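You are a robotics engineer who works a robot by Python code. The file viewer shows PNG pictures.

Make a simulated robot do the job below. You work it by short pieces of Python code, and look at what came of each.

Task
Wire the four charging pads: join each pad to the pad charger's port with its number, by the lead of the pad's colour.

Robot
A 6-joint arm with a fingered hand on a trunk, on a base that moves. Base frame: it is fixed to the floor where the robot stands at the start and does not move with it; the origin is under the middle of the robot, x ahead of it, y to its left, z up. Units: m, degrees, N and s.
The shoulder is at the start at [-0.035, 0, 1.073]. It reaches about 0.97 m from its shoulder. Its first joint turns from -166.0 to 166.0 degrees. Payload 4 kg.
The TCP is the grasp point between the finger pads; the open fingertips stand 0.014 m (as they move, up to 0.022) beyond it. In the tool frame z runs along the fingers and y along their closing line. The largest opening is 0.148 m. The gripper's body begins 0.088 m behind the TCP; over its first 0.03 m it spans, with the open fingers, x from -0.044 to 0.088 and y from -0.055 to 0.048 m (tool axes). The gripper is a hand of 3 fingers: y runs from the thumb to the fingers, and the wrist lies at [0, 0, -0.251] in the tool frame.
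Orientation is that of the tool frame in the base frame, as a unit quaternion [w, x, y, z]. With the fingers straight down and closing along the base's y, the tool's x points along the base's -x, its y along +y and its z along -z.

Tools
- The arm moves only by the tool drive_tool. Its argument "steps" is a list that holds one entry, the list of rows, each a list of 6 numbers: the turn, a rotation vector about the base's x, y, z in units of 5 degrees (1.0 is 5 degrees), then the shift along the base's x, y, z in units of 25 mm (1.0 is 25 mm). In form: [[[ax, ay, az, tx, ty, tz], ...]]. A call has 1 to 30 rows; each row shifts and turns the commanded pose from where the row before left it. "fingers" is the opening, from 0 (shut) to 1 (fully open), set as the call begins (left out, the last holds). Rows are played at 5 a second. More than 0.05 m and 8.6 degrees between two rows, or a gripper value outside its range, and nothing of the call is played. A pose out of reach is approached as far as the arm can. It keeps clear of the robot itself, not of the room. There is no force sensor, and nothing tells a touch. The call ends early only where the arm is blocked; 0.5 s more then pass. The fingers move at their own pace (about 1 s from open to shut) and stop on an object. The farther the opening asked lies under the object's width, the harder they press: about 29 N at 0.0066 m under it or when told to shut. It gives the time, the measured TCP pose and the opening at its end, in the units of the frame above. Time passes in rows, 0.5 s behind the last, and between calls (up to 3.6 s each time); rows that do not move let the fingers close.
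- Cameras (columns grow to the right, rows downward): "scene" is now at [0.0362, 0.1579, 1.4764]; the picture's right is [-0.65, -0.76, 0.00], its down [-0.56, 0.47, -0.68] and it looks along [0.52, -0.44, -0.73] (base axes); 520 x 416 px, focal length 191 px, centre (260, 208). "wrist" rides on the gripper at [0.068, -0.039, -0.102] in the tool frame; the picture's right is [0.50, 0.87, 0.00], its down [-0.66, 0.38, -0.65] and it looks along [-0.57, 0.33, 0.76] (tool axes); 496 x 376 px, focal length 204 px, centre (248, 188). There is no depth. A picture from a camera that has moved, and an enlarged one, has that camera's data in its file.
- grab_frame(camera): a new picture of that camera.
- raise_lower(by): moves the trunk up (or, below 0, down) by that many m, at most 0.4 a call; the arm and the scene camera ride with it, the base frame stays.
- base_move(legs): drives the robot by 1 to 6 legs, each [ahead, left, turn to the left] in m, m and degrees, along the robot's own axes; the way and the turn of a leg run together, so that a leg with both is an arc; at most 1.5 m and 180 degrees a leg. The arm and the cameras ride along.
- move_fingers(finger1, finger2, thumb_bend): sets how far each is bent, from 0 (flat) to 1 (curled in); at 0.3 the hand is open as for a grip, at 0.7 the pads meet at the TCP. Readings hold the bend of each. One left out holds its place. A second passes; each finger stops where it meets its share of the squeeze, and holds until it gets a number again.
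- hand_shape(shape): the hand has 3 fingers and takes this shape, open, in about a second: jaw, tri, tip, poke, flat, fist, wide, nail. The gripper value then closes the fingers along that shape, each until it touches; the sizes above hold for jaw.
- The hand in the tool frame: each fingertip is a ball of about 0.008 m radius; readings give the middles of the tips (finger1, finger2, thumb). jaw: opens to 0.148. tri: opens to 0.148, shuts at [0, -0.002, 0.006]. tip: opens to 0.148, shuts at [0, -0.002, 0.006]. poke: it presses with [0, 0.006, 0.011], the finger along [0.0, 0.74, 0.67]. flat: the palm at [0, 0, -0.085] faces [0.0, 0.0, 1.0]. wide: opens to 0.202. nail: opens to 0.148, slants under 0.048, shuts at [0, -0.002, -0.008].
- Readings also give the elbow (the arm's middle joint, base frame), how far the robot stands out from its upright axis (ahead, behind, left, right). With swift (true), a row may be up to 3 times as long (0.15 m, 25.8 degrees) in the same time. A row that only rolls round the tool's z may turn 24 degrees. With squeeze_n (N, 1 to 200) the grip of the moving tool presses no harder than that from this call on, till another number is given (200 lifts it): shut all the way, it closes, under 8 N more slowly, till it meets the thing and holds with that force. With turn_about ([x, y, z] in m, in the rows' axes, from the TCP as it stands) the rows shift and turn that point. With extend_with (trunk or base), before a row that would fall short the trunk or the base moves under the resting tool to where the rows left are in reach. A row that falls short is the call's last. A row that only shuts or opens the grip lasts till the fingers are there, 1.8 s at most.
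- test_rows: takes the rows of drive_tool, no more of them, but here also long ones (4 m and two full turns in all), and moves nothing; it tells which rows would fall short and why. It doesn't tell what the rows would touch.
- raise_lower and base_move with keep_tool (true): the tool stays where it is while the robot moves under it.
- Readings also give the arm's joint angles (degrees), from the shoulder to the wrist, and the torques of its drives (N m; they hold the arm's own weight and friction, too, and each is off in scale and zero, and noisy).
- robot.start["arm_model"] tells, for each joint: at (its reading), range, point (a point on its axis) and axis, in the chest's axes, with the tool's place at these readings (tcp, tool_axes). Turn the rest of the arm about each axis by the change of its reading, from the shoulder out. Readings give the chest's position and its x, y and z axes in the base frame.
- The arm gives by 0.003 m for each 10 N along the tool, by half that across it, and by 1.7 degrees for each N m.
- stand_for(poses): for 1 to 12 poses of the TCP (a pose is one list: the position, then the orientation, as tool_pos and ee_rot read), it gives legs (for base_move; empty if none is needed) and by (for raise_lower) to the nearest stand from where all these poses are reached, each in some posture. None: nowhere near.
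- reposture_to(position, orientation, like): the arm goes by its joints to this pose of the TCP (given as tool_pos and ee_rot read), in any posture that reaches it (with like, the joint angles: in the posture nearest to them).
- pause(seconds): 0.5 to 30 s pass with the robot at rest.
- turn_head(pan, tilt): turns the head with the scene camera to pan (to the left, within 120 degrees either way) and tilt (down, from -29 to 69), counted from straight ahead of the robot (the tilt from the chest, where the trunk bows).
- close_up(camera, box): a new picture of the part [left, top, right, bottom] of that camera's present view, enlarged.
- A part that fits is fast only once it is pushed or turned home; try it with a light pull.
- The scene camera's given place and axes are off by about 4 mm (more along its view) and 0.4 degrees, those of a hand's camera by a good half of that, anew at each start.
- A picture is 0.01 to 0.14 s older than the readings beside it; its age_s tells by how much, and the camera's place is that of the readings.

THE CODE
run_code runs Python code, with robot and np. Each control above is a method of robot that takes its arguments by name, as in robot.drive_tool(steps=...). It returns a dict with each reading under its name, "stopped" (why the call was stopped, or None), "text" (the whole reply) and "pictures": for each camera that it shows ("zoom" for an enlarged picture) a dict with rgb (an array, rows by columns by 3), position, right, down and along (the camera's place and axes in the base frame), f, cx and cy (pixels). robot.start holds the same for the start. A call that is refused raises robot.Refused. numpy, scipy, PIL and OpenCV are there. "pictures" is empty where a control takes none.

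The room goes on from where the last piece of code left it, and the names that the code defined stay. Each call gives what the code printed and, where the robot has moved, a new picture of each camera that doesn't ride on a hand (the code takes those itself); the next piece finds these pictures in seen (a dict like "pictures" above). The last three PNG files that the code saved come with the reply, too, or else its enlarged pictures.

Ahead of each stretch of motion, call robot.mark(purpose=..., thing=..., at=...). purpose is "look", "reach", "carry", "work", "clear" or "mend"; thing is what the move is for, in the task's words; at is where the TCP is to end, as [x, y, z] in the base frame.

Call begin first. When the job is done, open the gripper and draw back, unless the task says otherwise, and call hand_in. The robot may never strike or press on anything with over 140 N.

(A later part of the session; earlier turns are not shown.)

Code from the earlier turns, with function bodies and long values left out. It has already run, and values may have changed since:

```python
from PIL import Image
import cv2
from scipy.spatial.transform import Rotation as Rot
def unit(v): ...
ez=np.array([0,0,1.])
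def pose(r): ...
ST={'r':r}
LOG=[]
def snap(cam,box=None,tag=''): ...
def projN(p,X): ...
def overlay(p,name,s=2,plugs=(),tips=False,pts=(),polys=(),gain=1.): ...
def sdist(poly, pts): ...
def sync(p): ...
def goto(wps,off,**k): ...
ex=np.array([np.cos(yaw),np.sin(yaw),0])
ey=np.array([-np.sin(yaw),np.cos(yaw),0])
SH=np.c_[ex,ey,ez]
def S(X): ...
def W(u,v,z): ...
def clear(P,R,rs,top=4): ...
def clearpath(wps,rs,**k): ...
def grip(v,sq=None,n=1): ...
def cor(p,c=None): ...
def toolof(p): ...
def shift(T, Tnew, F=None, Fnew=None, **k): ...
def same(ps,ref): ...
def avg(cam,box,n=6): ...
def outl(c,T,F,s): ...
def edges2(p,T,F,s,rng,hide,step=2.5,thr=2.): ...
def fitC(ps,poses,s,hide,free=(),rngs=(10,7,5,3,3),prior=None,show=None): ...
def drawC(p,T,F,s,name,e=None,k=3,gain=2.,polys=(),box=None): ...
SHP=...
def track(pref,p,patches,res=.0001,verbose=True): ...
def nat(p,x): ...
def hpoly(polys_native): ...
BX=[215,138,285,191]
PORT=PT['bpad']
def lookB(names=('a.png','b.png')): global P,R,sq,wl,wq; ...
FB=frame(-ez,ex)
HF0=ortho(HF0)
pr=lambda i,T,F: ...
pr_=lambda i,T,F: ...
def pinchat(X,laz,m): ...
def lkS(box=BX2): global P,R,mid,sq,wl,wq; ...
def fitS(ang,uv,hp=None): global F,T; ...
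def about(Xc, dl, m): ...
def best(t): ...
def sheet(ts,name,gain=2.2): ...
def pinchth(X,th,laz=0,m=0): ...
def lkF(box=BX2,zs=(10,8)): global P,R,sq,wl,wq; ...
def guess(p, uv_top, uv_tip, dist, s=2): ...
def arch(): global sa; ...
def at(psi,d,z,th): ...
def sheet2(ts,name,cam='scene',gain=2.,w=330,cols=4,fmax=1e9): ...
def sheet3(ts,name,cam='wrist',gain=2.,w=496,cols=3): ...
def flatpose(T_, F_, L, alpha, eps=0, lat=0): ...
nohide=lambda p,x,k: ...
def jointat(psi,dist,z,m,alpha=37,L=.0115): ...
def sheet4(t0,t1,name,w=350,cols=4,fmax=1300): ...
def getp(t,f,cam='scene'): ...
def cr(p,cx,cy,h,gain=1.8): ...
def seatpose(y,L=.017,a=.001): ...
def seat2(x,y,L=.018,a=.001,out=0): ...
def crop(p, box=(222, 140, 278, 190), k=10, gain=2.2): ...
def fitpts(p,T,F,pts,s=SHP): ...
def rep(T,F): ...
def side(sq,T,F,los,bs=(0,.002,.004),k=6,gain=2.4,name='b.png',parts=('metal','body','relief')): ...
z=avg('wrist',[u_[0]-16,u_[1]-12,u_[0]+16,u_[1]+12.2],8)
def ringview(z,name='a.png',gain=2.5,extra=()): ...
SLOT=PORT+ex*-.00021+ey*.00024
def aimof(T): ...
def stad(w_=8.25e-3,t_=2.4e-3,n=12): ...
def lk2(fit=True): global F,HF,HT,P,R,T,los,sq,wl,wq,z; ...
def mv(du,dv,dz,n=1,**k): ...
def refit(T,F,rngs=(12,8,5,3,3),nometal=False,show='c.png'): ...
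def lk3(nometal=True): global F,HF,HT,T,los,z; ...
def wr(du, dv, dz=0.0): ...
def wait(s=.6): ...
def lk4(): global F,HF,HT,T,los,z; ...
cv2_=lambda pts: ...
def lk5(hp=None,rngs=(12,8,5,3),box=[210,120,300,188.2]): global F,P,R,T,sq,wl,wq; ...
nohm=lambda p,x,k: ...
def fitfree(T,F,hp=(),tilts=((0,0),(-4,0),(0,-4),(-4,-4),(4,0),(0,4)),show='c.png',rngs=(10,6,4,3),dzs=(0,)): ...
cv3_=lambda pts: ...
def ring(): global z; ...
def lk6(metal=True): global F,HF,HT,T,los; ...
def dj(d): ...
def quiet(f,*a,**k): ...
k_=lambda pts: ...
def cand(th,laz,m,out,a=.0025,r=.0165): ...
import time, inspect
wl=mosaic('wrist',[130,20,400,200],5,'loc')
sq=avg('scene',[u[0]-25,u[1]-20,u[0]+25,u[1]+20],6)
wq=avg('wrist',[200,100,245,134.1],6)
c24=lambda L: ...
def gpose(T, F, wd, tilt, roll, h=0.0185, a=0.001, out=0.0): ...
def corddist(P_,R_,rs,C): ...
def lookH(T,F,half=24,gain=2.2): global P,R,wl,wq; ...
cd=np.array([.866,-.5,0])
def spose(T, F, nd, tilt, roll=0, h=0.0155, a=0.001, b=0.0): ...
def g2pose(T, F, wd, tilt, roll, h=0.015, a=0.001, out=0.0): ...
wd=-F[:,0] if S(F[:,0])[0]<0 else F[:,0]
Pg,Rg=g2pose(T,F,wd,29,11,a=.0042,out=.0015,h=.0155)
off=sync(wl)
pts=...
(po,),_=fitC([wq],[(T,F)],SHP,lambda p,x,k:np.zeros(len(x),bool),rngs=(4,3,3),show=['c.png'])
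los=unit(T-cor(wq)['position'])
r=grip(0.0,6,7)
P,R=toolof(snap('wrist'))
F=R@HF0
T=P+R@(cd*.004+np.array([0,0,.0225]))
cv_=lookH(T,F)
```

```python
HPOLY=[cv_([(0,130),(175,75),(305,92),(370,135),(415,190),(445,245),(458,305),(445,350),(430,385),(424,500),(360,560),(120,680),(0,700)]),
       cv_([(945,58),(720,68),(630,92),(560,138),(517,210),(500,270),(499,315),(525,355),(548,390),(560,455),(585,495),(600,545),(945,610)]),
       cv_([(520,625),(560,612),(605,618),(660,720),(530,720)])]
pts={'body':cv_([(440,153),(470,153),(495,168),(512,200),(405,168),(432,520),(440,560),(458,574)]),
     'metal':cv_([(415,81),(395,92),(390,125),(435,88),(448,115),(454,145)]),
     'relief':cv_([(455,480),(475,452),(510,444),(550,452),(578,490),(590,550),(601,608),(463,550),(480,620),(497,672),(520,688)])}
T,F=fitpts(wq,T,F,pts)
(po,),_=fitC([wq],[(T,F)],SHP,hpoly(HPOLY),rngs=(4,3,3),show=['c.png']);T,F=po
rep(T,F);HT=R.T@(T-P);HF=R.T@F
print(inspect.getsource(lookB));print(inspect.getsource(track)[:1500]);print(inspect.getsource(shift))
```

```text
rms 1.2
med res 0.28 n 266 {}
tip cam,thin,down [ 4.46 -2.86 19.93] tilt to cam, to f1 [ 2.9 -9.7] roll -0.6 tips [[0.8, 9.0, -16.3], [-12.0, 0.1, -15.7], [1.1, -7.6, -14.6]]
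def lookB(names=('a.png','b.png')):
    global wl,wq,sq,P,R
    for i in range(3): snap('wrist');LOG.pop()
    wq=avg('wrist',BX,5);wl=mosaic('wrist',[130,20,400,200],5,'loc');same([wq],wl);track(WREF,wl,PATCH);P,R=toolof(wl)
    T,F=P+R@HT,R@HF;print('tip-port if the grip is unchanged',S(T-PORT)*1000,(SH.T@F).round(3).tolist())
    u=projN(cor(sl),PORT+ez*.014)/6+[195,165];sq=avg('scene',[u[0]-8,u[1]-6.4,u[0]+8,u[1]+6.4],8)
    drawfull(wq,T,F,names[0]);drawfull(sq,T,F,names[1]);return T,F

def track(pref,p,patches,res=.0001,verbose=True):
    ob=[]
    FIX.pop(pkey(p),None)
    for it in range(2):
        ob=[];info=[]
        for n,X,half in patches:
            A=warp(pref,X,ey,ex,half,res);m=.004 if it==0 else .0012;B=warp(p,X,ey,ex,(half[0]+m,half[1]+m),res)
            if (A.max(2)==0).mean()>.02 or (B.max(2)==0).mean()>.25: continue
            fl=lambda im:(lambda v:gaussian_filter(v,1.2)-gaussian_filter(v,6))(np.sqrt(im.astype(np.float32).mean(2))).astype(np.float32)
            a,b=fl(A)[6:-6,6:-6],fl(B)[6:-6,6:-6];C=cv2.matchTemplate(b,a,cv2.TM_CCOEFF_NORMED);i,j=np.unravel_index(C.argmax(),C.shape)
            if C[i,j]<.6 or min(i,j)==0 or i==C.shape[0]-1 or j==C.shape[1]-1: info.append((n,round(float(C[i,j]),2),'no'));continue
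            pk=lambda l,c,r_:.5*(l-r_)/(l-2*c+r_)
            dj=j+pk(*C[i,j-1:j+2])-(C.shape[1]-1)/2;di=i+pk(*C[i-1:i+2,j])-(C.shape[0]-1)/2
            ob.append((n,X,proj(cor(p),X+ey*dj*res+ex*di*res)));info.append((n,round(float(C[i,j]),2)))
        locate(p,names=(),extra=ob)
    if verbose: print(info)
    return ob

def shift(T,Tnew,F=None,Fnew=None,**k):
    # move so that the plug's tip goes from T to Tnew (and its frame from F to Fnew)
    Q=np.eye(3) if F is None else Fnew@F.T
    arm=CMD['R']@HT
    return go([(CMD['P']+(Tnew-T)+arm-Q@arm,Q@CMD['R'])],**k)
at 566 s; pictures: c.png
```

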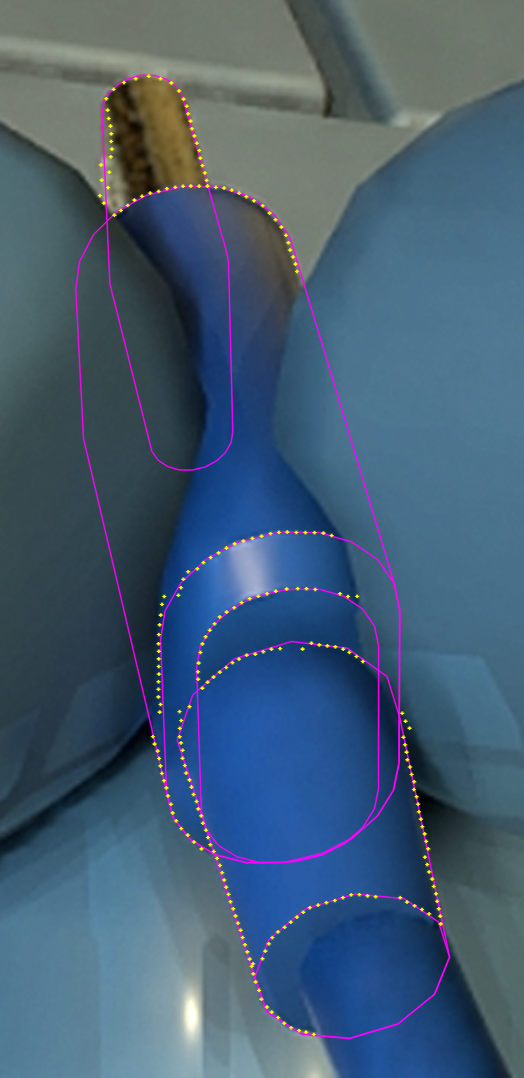

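```python
CAMH=np.array([.068,-.039,-.102])
Rf=Rot.from_matrix(FB@HF.T).as_matrix();losf=unit(Rf@(HT-CAMH));Th=SLOT-losf*.012
Pf=Th-Rf@HT
rv=Rot.from_matrix(Rf@R.T).as_rotvec();print(np.degrees(rv),S(losf))
Ri=lambda s:Rot.from_rotvec(rv*s).as_matrix()@R
wps=[(P-R[:,2]*.05,R),(W(.665,-.445,.85),Ri(.15)),(W(.715,-.395,.875),Ri(.6)),(Pf+ez*.012,Rf),(Pf,Rf)]
off=sync(wl);print(clearpath([(p_+off[0],off[1]@r_) for p_,r_ in wps],[.01]*3))
robot.mark(purpose='carry',thing='blue lead USB-C plug to blue pad port',at=Pf.tolist())
r=goto(wps,off,vmax=.014,amax=6)
r=robot.pause(seconds=.6);ST['r']=r
lk6()
w_=snap('wrist');Image.fromarray(cv2.resize(np.clip(w_['rgb']*1.3,0,255).astype(np.uint8),None,fx=2,fy=2,interpolation=cv2.INTER_CUBIC)).save('b.png')
```

```text
[  -6.4873   -3.0258 -106.1284] [ 0.1127 -0.562  -0.8194]
[(np.float64(2.7), 'mj0', 'shelf', 0), (np.float64(12.5), 'mj0', 'shelf', 1), (np.float64(16.0), 'tip2', 'bpad', 18)]
rows 24 t 571.5 pos [ 0.7022 -0.4346  0.8535] err mm [ 0.7 -1.3 -0.6] deg [ 0.22 -0.01 -0.04] j [31.2, 50.3, 0.0, 60.2, 7.6, 51.5, 3.8] tq [2.89, -24.54, 0.17, -6.76, 0.13, -0.34, -0.08] bend [0.69, 0.7, 0.68] tips [[0.0086, 0.0051, 0.005], [-0.0072, 0.0042, 0.0051], [0.0001, -0.0092, 0.0042]]
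located by ['bs1', 'bs2', 'port', 'two', 'ys2'] shift mm [0.31 0.98 0.57] [-0.08  0.14  0.11] res [-0.04 -0.12 -0.1  -0.1   0.18  0.11  0.09  0.1  -0.09  0.03]
located by ['bs1', 'bs2', 'port', 'two', 'ys2'] shift mm [0.31 0.96 0.57] [-0.07  0.14  0.11] res [-0.04 -0.12 -0.09 -0.12  0.17  0.13  0.08  0.08 -0.09  0.05]
[('bs1', 0.9), ('bs2', 0.96), ('port', 0.78), ('two', 0.86), ('ys', 0.36, 'no'), ('ys2', 0.88)]
tip-port if the grip is unchanged [-2.5673  7.8225 10.0012] [[-0.002, 1.0, -0.006], [1.0, 0.002, -0.0], [-0.0, -0.006, -1.0]]
med res 0.64 n 174 {}
med res 0.83 n 204 {}
med res 0.74 n 211 {}
score 97
tip cam,thin,down [ 4.26 -2.77 22.89] tilt to cam, to f1 [10.2 -8.6] roll 2.3 tips [[4.2, 8.6, -19.0], [-9.2, 0.2, -20.0], [3.5, -8.0, -17.3]]
raw [-2.    7.48  7.12] aim [-0.89  2.44  0.  ] [[0.027, 1.0, 0.012], [0.991, -0.028, 0.128], [0.128, 0.009, -0.992]]
at 572 s; pictures: scene, c.png, a.png, b.png
```

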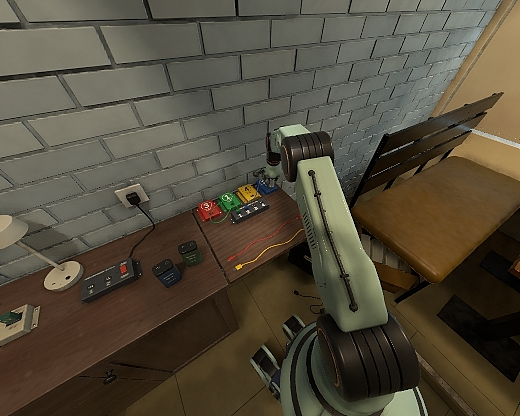

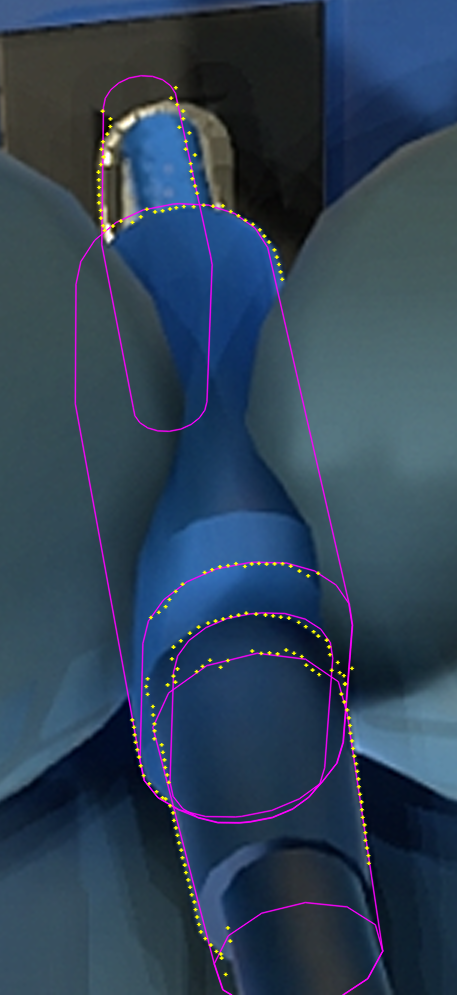

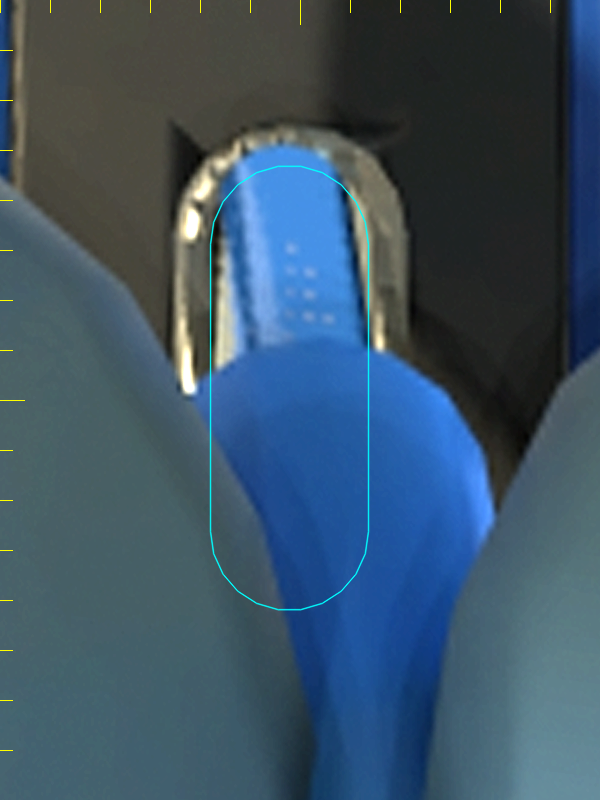

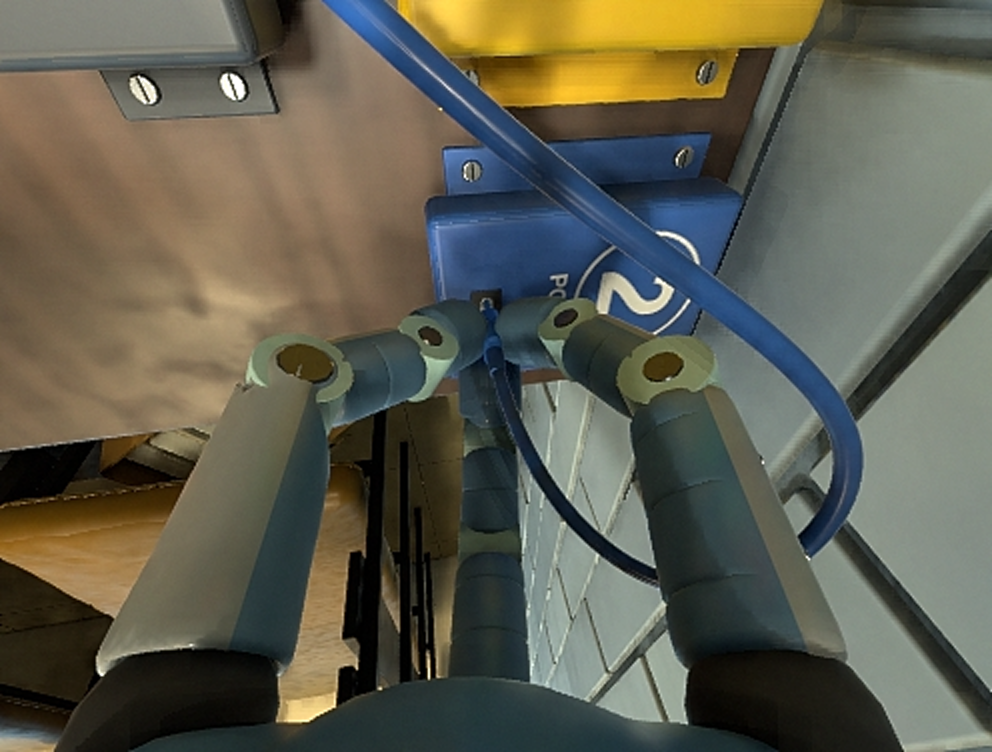

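```python
b=(220,140,275,192);k=18
Image.fromarray(crop(wq,b,k,2.8)).save('a.png');cv_=lambda L:[(b[0]+x/k,b[1]+y/k) for x,y in L];print(BX)
```

```text
[215, 138, 285, 191]
at 572 s; pictures: a.png
```

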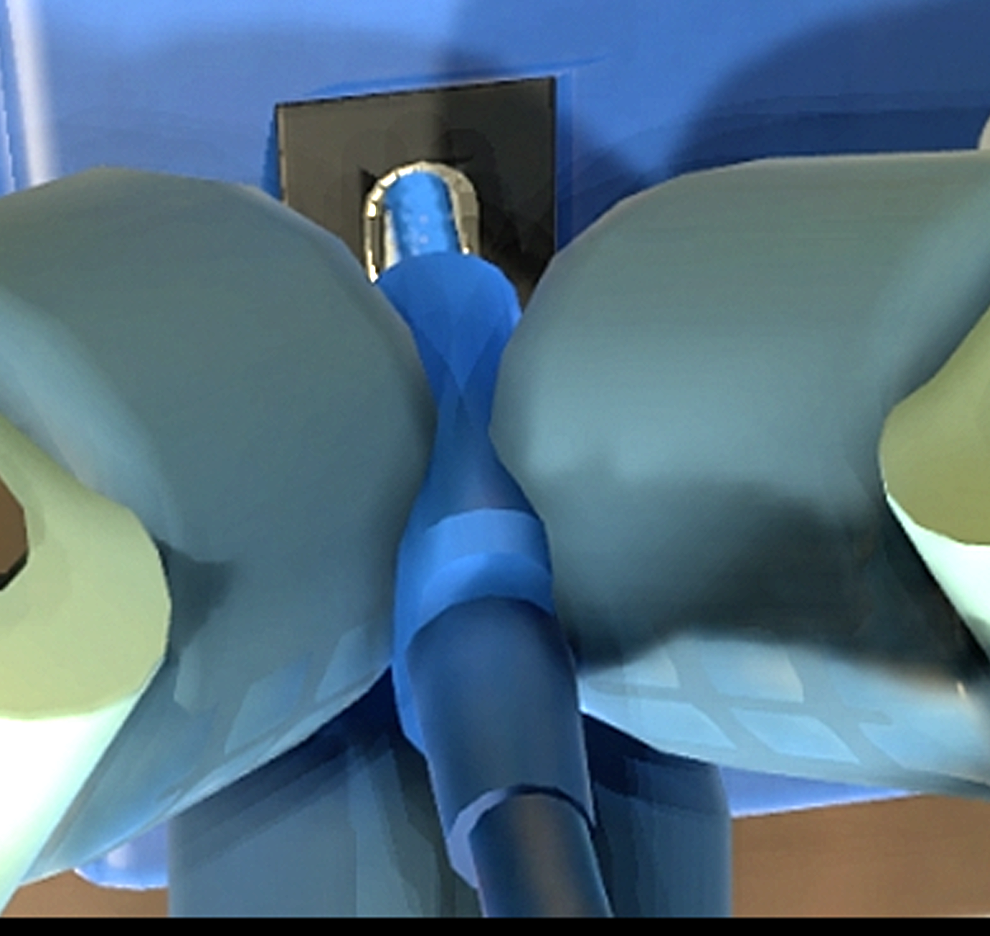

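```python
pts={'body':cv_([(440,252),(410,258),(385,274),(470,255),(500,272),(518,305),(393,660),(398,715),(420,750)]),
     'metal':cv_([(420,171),(398,177),(386,200),(384,250),(440,178),(452,210),(460,245)]),
     'relief':cv_([(408,655),(425,620),(455,602),(495,595),(535,605),(562,630),(578,700),(590,800),(415,715),(435,800),(450,865),(475,885)])}
HPOLY[2]=cv_([(470,830),(500,803),(550,795),(590,820),(615,920),(480,920)])
T,F=fitpts(wq,T,F,pts);T,F=fitpts(wq,T,F,pts)
(po,),_=fitC([wq],[(T,F)],SHP,hpoly(HPOLY),rngs=(4,3,3),show=['c.png']);T,F=po
rep(T,F);HT=R.T@(T-P);HF=R.T@F
a,los=aimof(T);print('raw',(S(T-PORT)*1000).round(2),'aim',(S(a-SLOT)*1000).round(2),(SH.T@F).round(3).tolist())
```

```text
rms 0.61
rms 0.61
med res 0.27 n 242 {}
tip cam,thin,down [ 4.2  -2.   20.21] tilt to cam, to f1 [ 1.7 -6.5] roll 0.1 tips [[1.2, 8.9, -16.3], [-12.1, 0.3, -15.6], [1.0, -7.7, -15.2]]
raw [-1.67  7.54  9.88] aim [-0.16  0.49  0.  ] [[0.013, 0.999, 0.05], [1.0, -0.012, -0.021], [-0.02, 0.05, -0.999]]
at 572 s; pictures: c.png
```

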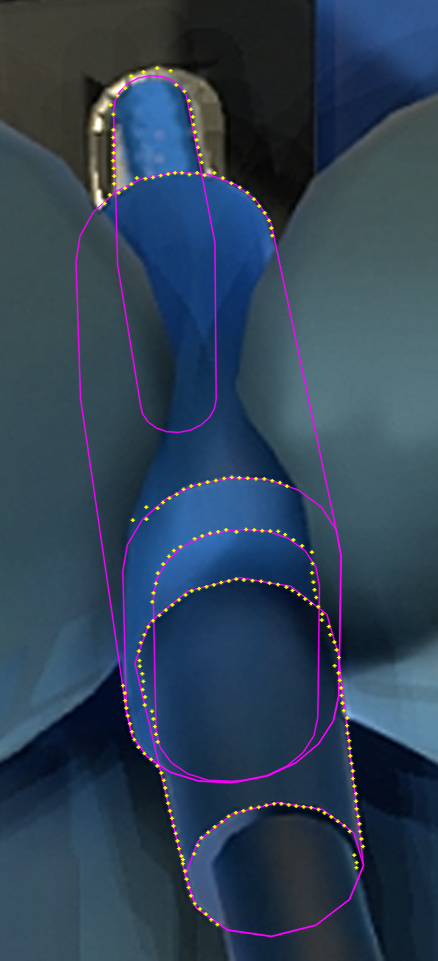

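```python
def tgt(zraw,du=0.,dv=-.5):
    A_=SLOT+(ex*du+ey*dv)*.001;return A_+los*(zraw*.001/los[2])
def lk7(rngs=(4,3,3),metal=True):
    global T,F,HT,HF,los,z
    T0,F0=quiet(lookB)
    hid=hpoly(HPOLY);hd=hid if metal else (lambda p,x,k:hid(p,x,k)|(k=='metal'))
    best=None
    for a_,b_ in ((0,0),(-3,0),(3,0),(0,-3),(0,3)):
        Q=Rot.from_rotvec((F0[:,1]*a_+F0[:,0]*b_)*np.pi/180).as_matrix();C=T0-F0[:,2]*.016
        (po,),_=quiet(lambda:fitC([wq],[(C+Q@F0[:,2]*.016,Q@F0)],SHP,hd,rngs=rngs))
        E=edges2(wq,*po,SHP,3,hid);H=outl(cor(wq),*po,SHP);sc_=sum((np.abs(sdist(H[k],E[k]))<.7).sum() for k in H if len(E[k]))
        if best is None or sc_>best[0]: best=(sc_,po,E)
    T,F=best[1];drawC(wq,T,F,SHP,'c.png',best[2]);print('score',best[0]);rep(T,F)
    a,los=aimof(T);print('raw',(S(T-PORT)*1000).round(2),'aim',(S(a-SLOT)*1000).round(2),'top leans u,v',np.degrees(-S(F[:,2])[:2]).round(1),'yaw',np.degrees(Rot.from_matrix(F@FB.T).as_rotvec()[2]).round(1),'tq',ST['r']['joint torques'][1:4:2],'tcp',(S(P-PORT)*1000).round(2))
    u_=nat(wl,projN(cor(wl),PORT));z=avg('wrist',[u_[0]-16,u_[1]-12,u_[0]+16,u_[1]+12.2],8);same([z],wl)
    ringview(z,extra=[([SLOT+FB@x for x in stad(8.9e-3,3.16e-3)],(0,255,255))]);overlay(sq,'b.png',1,gain=2.2)
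    HT=R.T@(T-P);HF=R.T@F
los=unit(FB@F.T@los)
r=shift(T,tgt(4.4),F,FB,vmax=.004,amax=2)
lk7()
```

```text
rows 2 t 572.9 pos [ 0.705  -0.4409  0.8467] err mm [ 2.1 -2.  -1.9] deg [ 0.01 -0.33  0.09] j [31.5, 53.9, 0.0, 53.6, 7.2, 57.3, 3.5] tq [2.97, -25.12, 0.11, -7.03, 0.14, -0.3, -0.06] bend [0.69, 0.7, 0.68] tips [[0.0086, 0.0051, 0.005], [-0.0072, 0.0042, 0.0051], [0.0001, -0.0092, 0.0042]]
tip-port if the grip is unchanged [-0.5603  2.4857  3.1932] [[0.002, 1.0, 0.006], [1.0, -0.002, -0.005], [-0.005, 0.006, -1.0]]





score 193
tip cam,thin,down [ 4.19 -1.93 20.19] tilt to cam, to f1 [ 1.5 -6.3] roll 0.1 tips [[1.1, 8.9, -16.2], [-12.1, 0.3, -15.5], [0.9, -7.7, -15.2]]
raw [-0.5   2.48  3.22] aim [0.01 0.11 0.  ] top leans u,v [-0.6  0.5] yaw -0.1 tq [-25.12, -7.03] tcp [-1.   -1.   23.63]
at 573 s; pictures: scene, c.png, a.png, b.png
```

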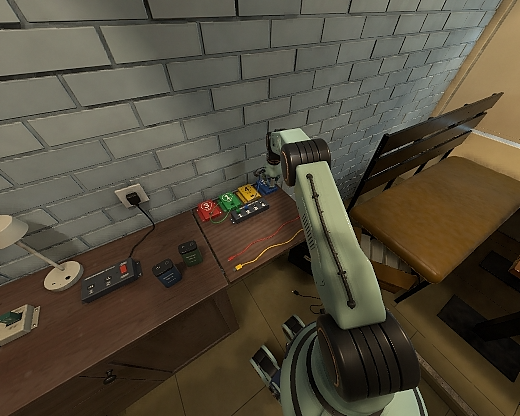

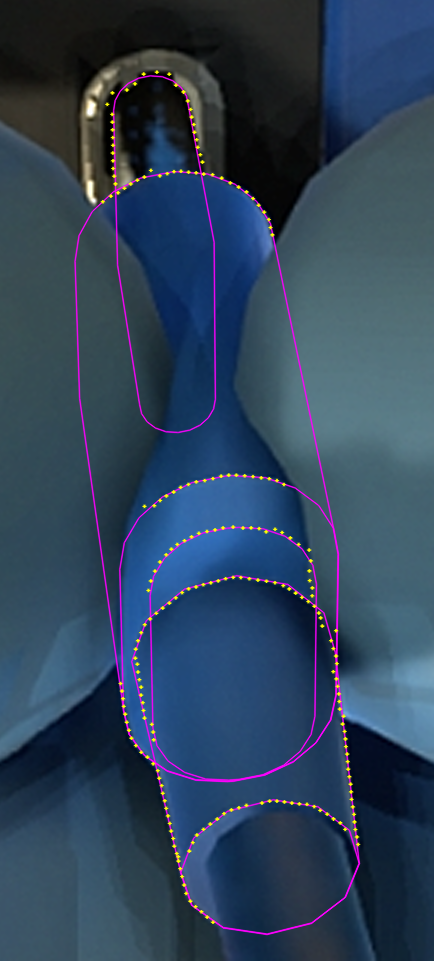

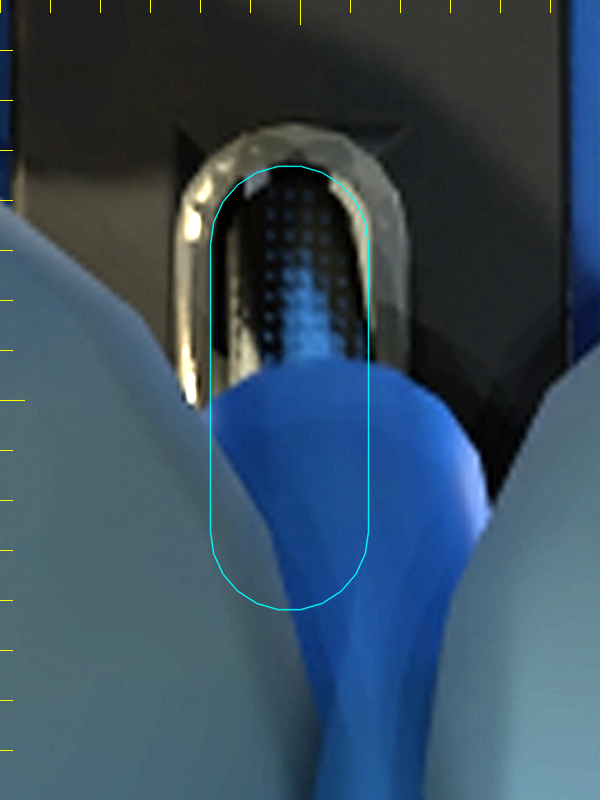

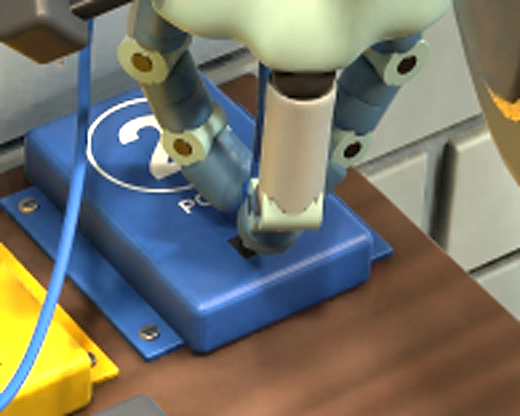

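```python
robot.mark(purpose='work',thing='blue lead USB-C plug into blue pad port',at=(P-ez*.005).tolist())
r=mv(0,-1.15,0,2)
lk7()
```

```text
None t 573.5 [0.7038, -0.4421, 0.8478] tq [2.9, -23.94, 0.12, -7.43, 0.11, -0.21, -0.03] tips [[0.0086, 0.0051, 0.005], [-0.0072, 0.0042, 0.0051], [0.0001, -0.0092, 0.0042]]
tip-port if the grip is unchanged [-0.1368  0.9779  4.4653] [[0.002, 1.0, 0.011], [1.0, -0.002, -0.008], [-0.008, 0.011, -1.0]]





score 183
tip cam,thin,down [ 4.16 -1.89 20.15] tilt to cam, to f1 [ 1.3 -6.2] roll -0.1 tips [[1.1, 8.9, -16.2], [-12.1, 0.3, -15.5], [0.9, -7.7, -15.2]]
raw [-0.1   0.95  4.51] aim [ 0.54 -2.28  0.  ] top leans u,v [-0.7  0.6] yaw 0.0 tq [-23.94, -7.43] tcp [-0.67 -2.51 24.87]
at 574 s; pictures: scene, c.png, a.png, b.png
```

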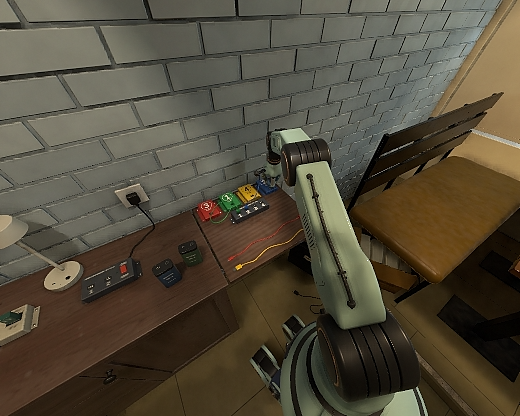

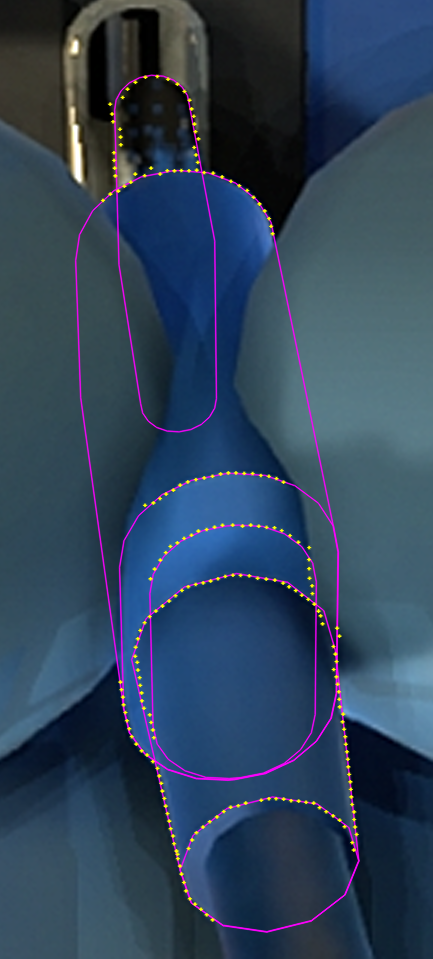

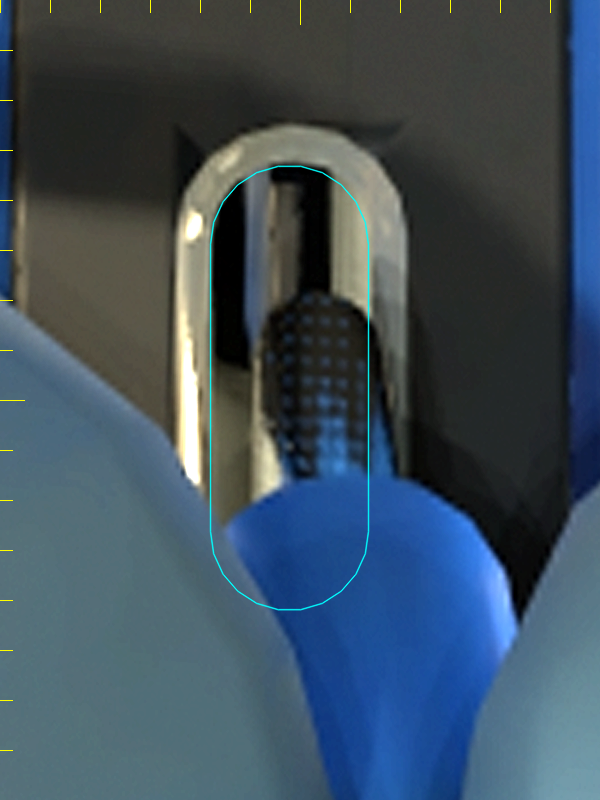

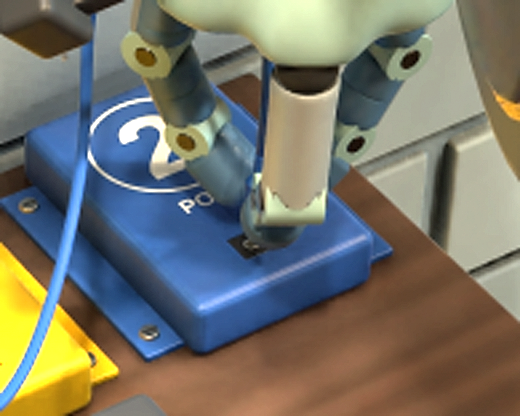

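```python
r=mv(-.3,.3,-1.5,2)
lk7()
```

```text
None t 574.0 [0.7032, -0.4407, 0.8477] tq [2.38, -25.0, 0.0, -7.03, 0.12, -0.31, 0.0] tips [[0.0086, 0.0051, 0.005], [-0.0072, 0.0042, 0.0051], [0.0001, -0.0092, 0.0042]]
tip-port if the grip is unchanged [-1.0377  1.3758  3.4006] [[0.001, 1.0, 0.011], [1.0, -0.001, -0.011], [-0.011, 0.011, -1.0]]





score 189
tip cam,thin,down [ 4.21 -1.9  20.14] tilt to cam, to f1 [ 1.4 -6.2] roll 0.0 tips [[1.1, 8.9, -16.2], [-12.2, 0.3, -15.5], [0.9, -7.7, -15.2]]
raw [-1.05  1.43  3.4 ] aim [-0.52 -1.06  0.  ] top leans u,v [-0.6  0.5] yaw -0.1 tq [-25.0, -7.03] tcp [-1.57 -2.09 23.76]
at 574 s; pictures: scene, c.png, a.png, b.png
```

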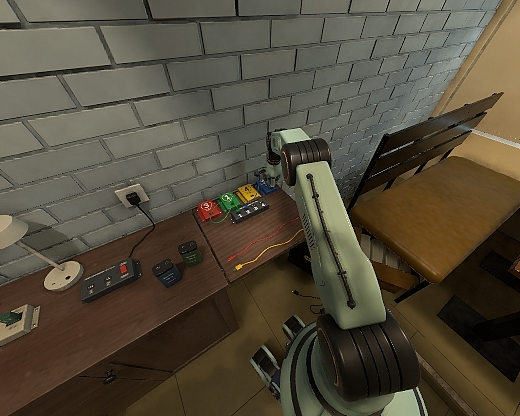

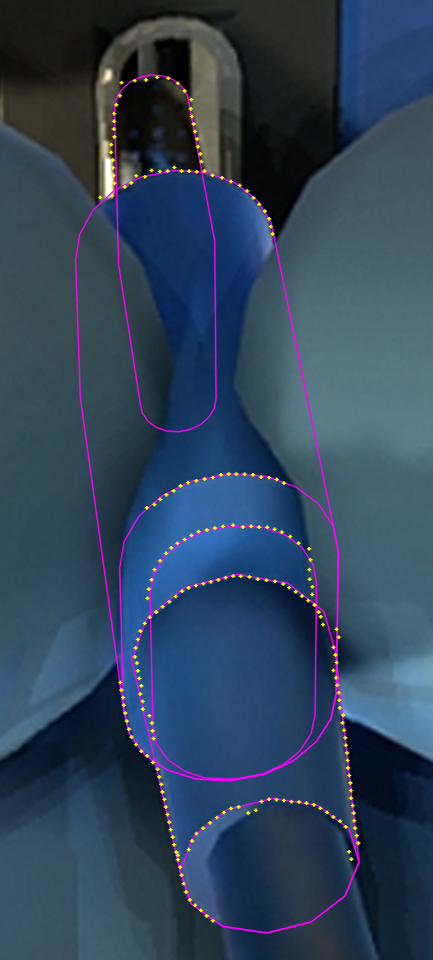

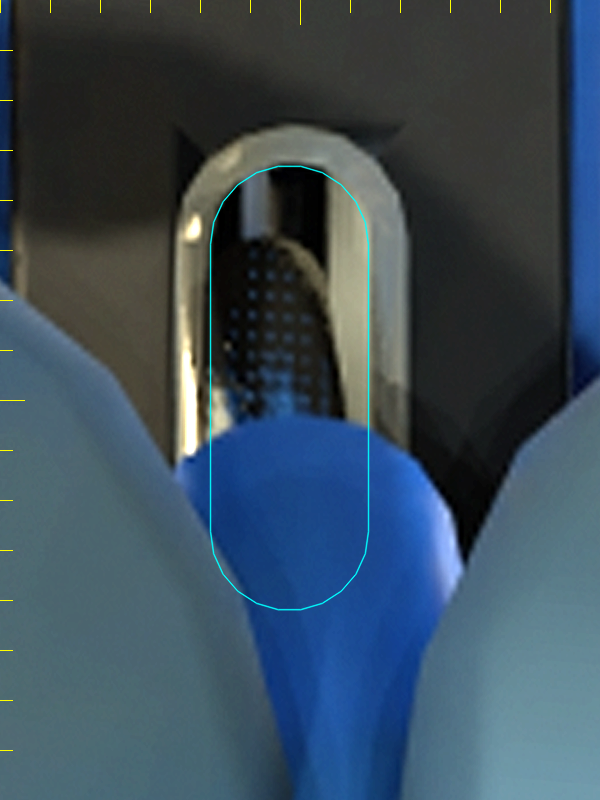

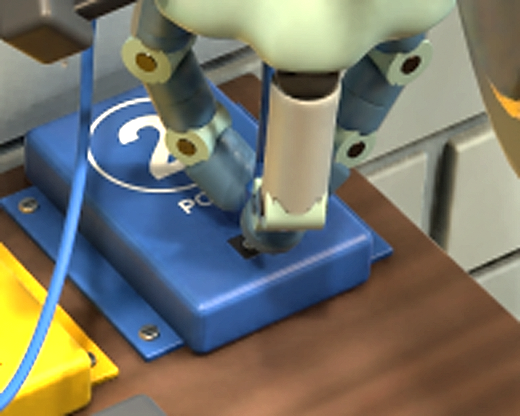

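```python
r=mv(.5,0,-.7,2)
lk7()
```

```text
None t 574.8 [0.7028, -0.4405, 0.845] tq [2.91, -24.17, 0.23, -6.82, 0.05, -0.22, 0.03] tips [[0.0086, 0.0051, 0.005], [-0.007, 0.0032, 0.0038], [0.0001, -0.0092, 0.0042]]
tip-port if the grip is unchanged [-1.0396  1.729   1.9934] [[0.004, 1.0, 0.011], [1.0, -0.003, -0.009], [-0.009, 0.011, -1.0]]





score 186
tip cam,thin,down [ 4.13 -1.31 20.07] tilt to cam, to f1 [ 1.2 -4.4] roll 0.4 tips [[1.1, 8.8, -15.8], [-11.5, -0.6, -16.5], [0.8, -7.8, -15.3]]
raw [-0.46  1.65  2.14] aim [-0.05  0.    0.  ] top leans u,v [-2.5  0.7] yaw -0.6 tq [-24.17, -6.82] tcp [-1.57 -1.79 22.35]
at 575 s; pictures: scene, c.png, a.png, b.png
```

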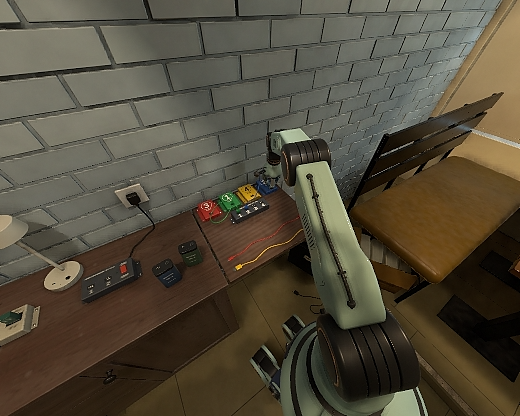

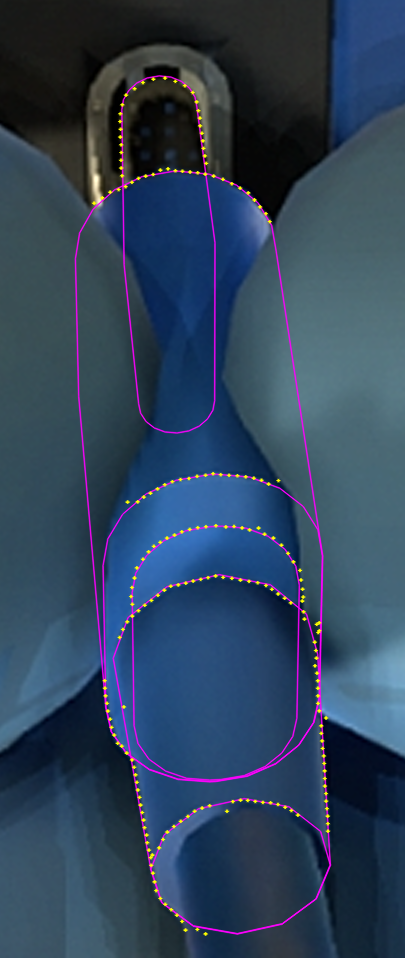

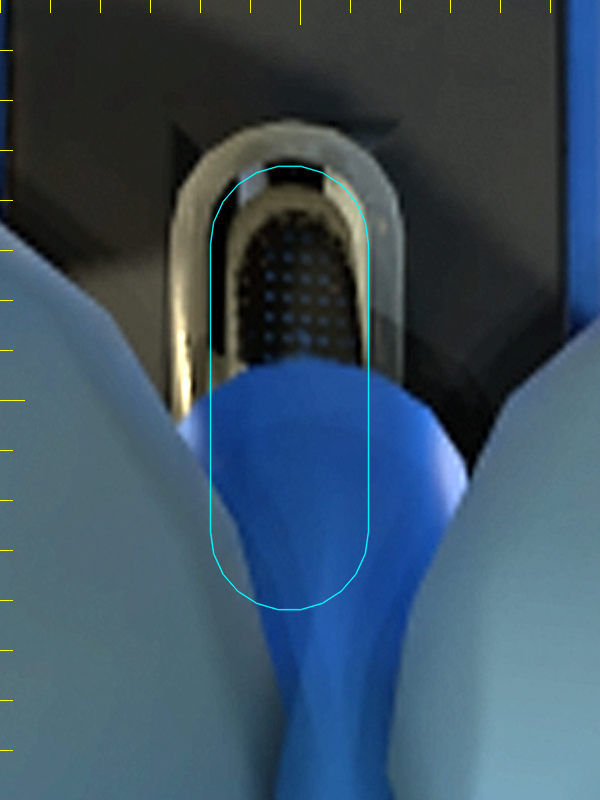

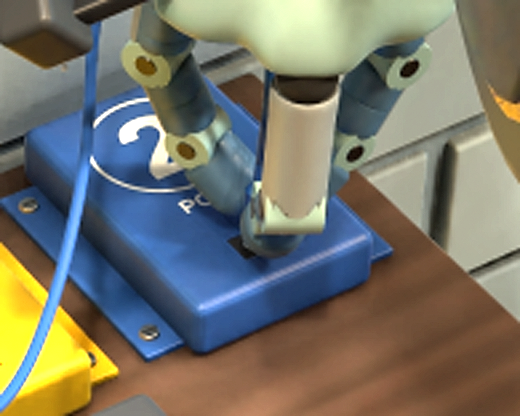

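```python
r=mv(.6,-.15,-1.3,2)
lk7()
```

```text
None t 575.3 [0.7027, -0.4405, 0.845] tq [2.73, -23.77, 0.14, -6.85, 0.01, -0.17, 0.02] tips [[0.0086, 0.0051, 0.005], [-0.007, 0.0032, 0.0038], [0.0001, -0.0092, 0.0042]]
tip-port if the grip is unchanged [-0.4924  1.665   2.1466] [[0.011, 0.999, 0.043], [1.0, -0.01, -0.013], [-0.012, 0.043, -0.999]]





score 185
tip cam,thin,down [ 4.13 -1.31 20.07] tilt to cam, to f1 [ 1.1 -4.3] roll 0.7 tips [[1.2, 8.8, -15.8], [-11.5, -0.5, -16.5], [0.8, -7.8, -15.3]]
raw [-0.48  1.66  2.15] aim [-0.06 -0.01  0.  ] top leans u,v [-2.5  0.8] yaw -0.8 tq [-23.77, -6.85] tcp [-1.6  -1.78 22.36]
at 575 s; pictures: scene, c.png, a.png, b.png
```

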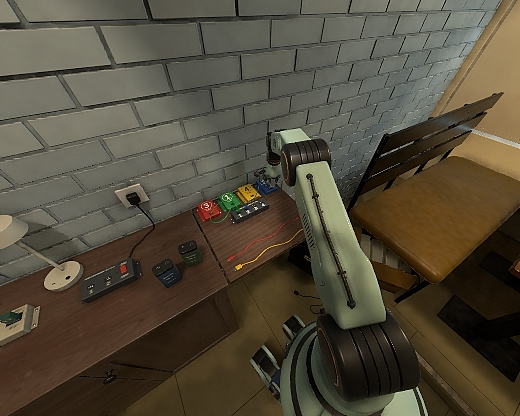

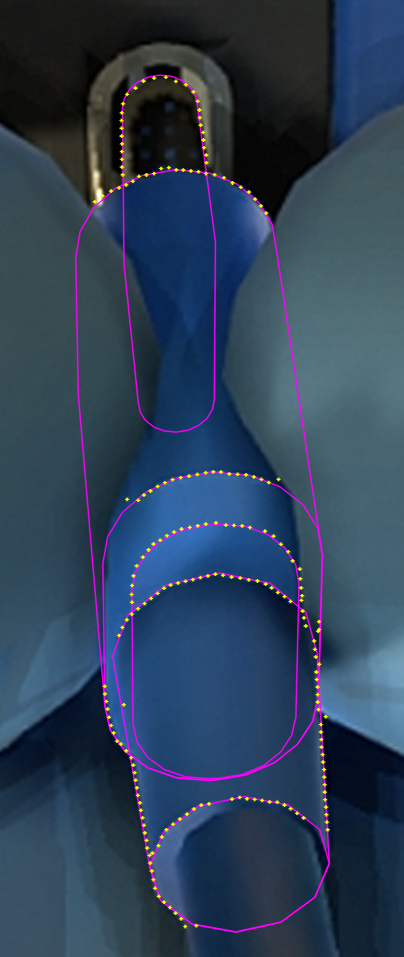

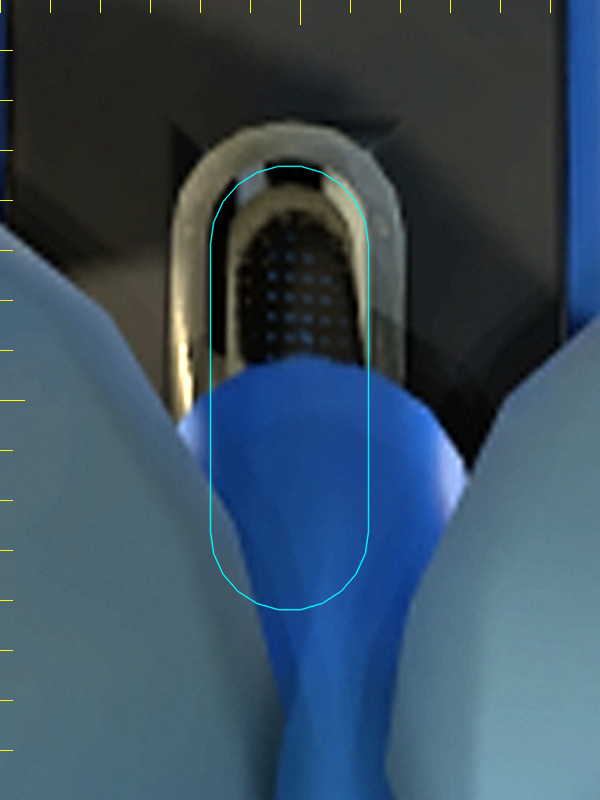

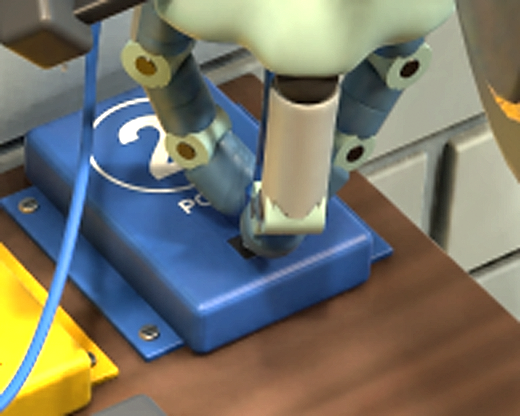

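```python
r=mv(.2,-.2,-1.3,2)
lk7()
```

```text
None t 576.0 [0.7039, -0.4411, 0.8435] tq [2.37, -22.51, 0.14, -5.97, 0.13, -0.34, 0.05] tips [[0.0086, 0.0051, 0.005], [-0.007, 0.0032, 0.0038], [0.0001, -0.0092, 0.0042]]
tip-port if the grip is unchanged [0.3114 1.3183 0.4147] [[0.013, 0.999, 0.046], [1.0, -0.012, -0.013], [-0.013, 0.046, -0.999]]





score 192
tip cam,thin,down [ 4.3  -1.92 19.48] tilt to cam, to f1 [ 1.3 -6.3] roll 0.7 tips [[1.0, 9.0, -15.5], [-11.6, -0.4, -16.0], [0.6, -7.6, -14.5]]
raw [-0.37  1.51  0.92] aim [-0.07  0.66  0.  ] top leans u,v [-0.6  0.6] yaw -0.7 tq [-22.51, -5.97] tcp [-0.83 -2.15 20.62]
at 576 s; pictures: scene, c.png, a.png, b.png
```

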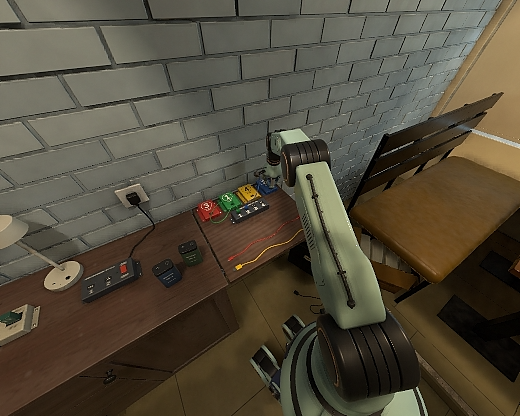

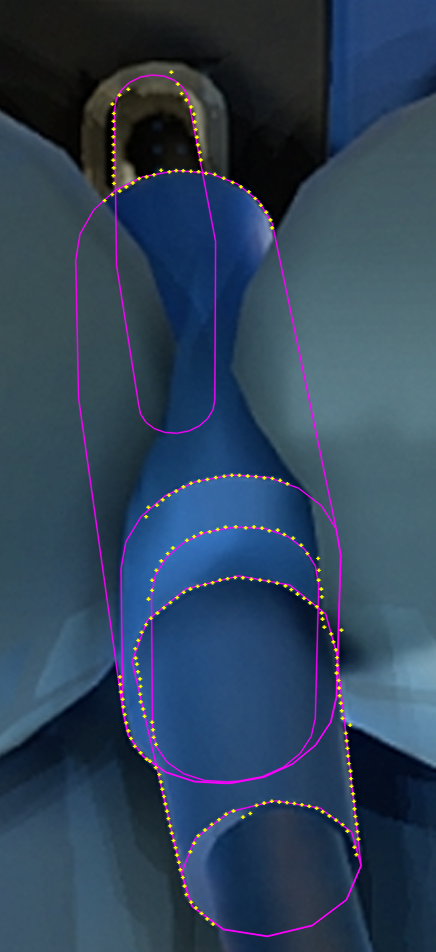

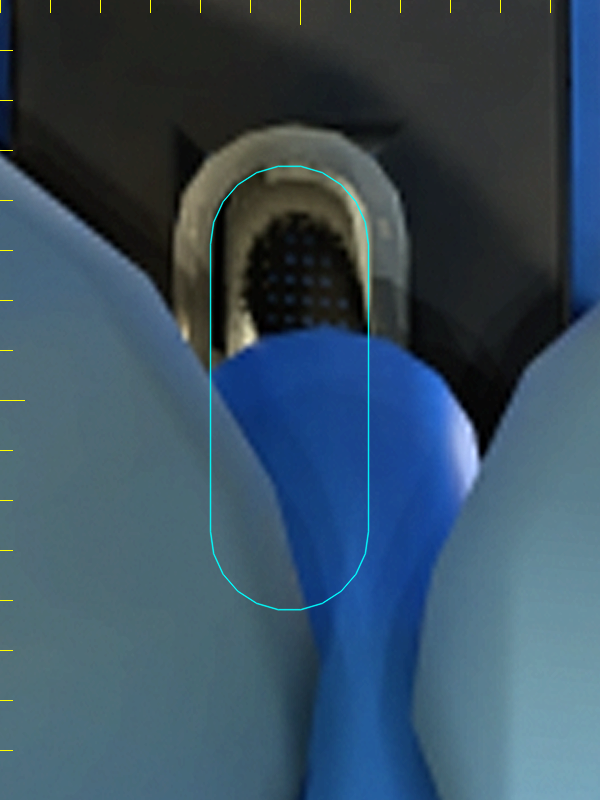

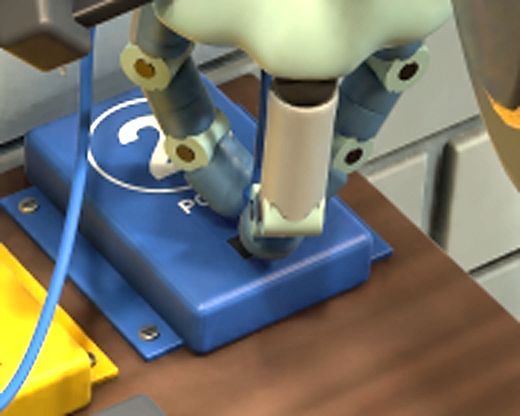

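```python
r=mv(0,0,-.9,2)
lk7(metal=False)
```

```text
None t 576.5 [0.7039, -0.441, 0.8435] tq [2.48, -22.47, 0.05, -6.08, 0.02, -0.3, 0.01] tips [[0.0086, 0.0051, 0.005], [-0.007, 0.0032, 0.0038], [0.0001, -0.0092, 0.0042]]
tip-port if the grip is unchanged [-0.4272  1.5699  0.9026] [[0.013, 1.0, 0.011], [1.0, -0.013, -0.01], [-0.01, 0.011, -1.0]]





score 189
tip cam,thin,down [ 4.22 -1.8  19.52] tilt to cam, to f1 [ 1.  -5.9] roll 0.6 tips [[1.0, 9.0, -15.5], [-11.6, -0.4, -15.9], [0.6, -7.7, -14.6]]
raw [-0.31  1.49  0.88] aim [-0.01  0.67  0.  ] top leans u,v [-1.   0.9] yaw -0.7 tq [-22.47, -6.08] tcp [-0.89 -2.09 20.6 ]
at 577 s; pictures: scene, c.png, a.png, b.png
```

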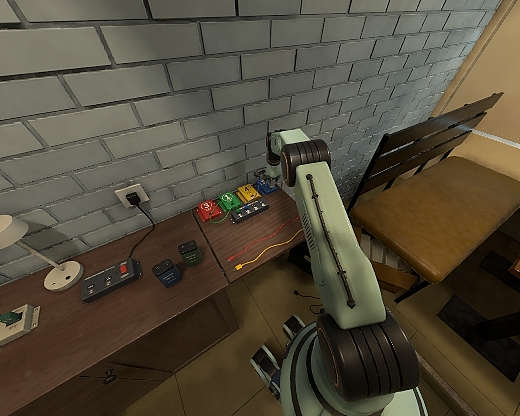

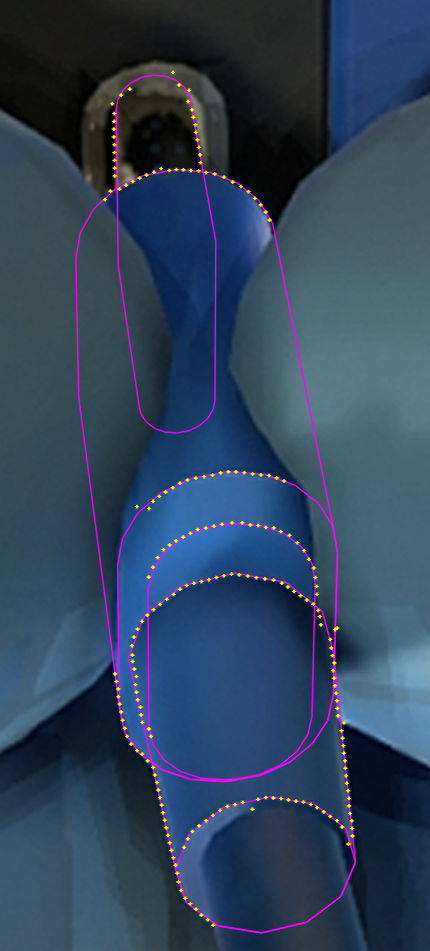

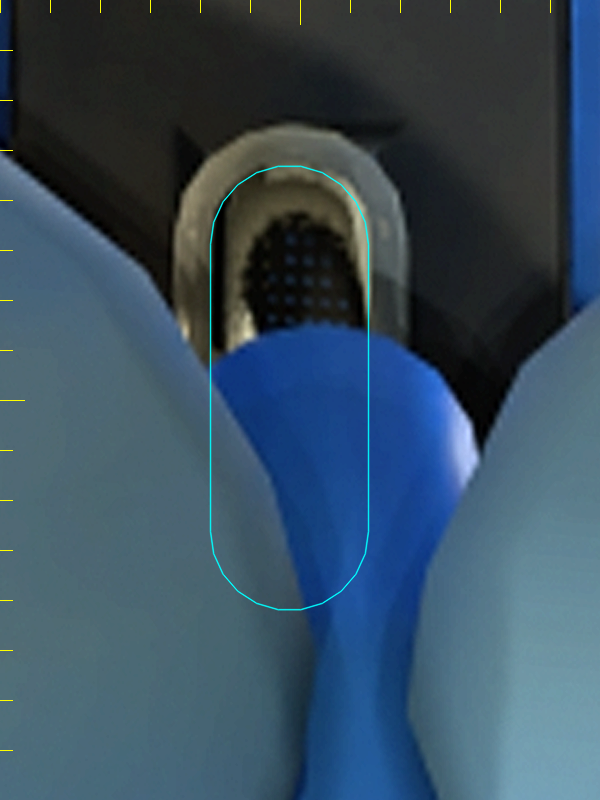

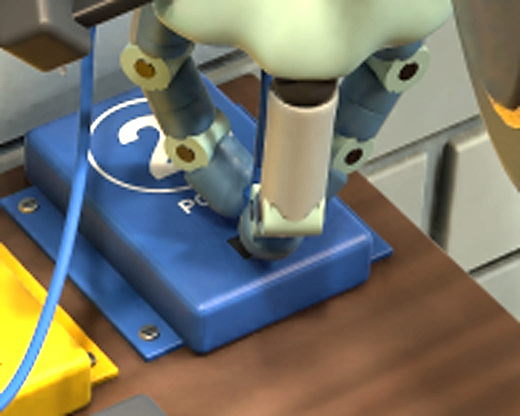

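```python
r=mv(0,0,-.7,2)
lk7(metal=False)
```

```text
None t 577.0 [0.7024, -0.4417, 0.8434] tq [2.68, -21.69, 0.1, -5.6, 0.14, -0.41, -0.01] tips [[0.0086, 0.0051, 0.005], [-0.007, 0.0032, 0.0038], [0.0001, -0.0092, 0.0042]]
tip-port if the grip is unchanged [0.3092 1.0142 0.1539] [[0.013, 1.0, 0.017], [1.0, -0.013, -0.016], [-0.015, 0.017, -1.0]]





score 174
tip cam,thin,down [ 4.85 -2.32 18.67] tilt to cam, to f1 [ 1.7 -7.8] roll 0.5 tips [[0.5, 9.1, -15.0], [-12.1, -0.4, -15.3], [0.2, -7.5, -13.6]]
raw [-0.3   1.67  0.92] aim [-0.01  0.82  0.  ] top leans u,v [1.  0.2] yaw -0.6 tq [-21.69, -5.6] tcp [-0.26 -2.56 19.88]
at 577 s; pictures: scene, c.png, a.png, b.png
```

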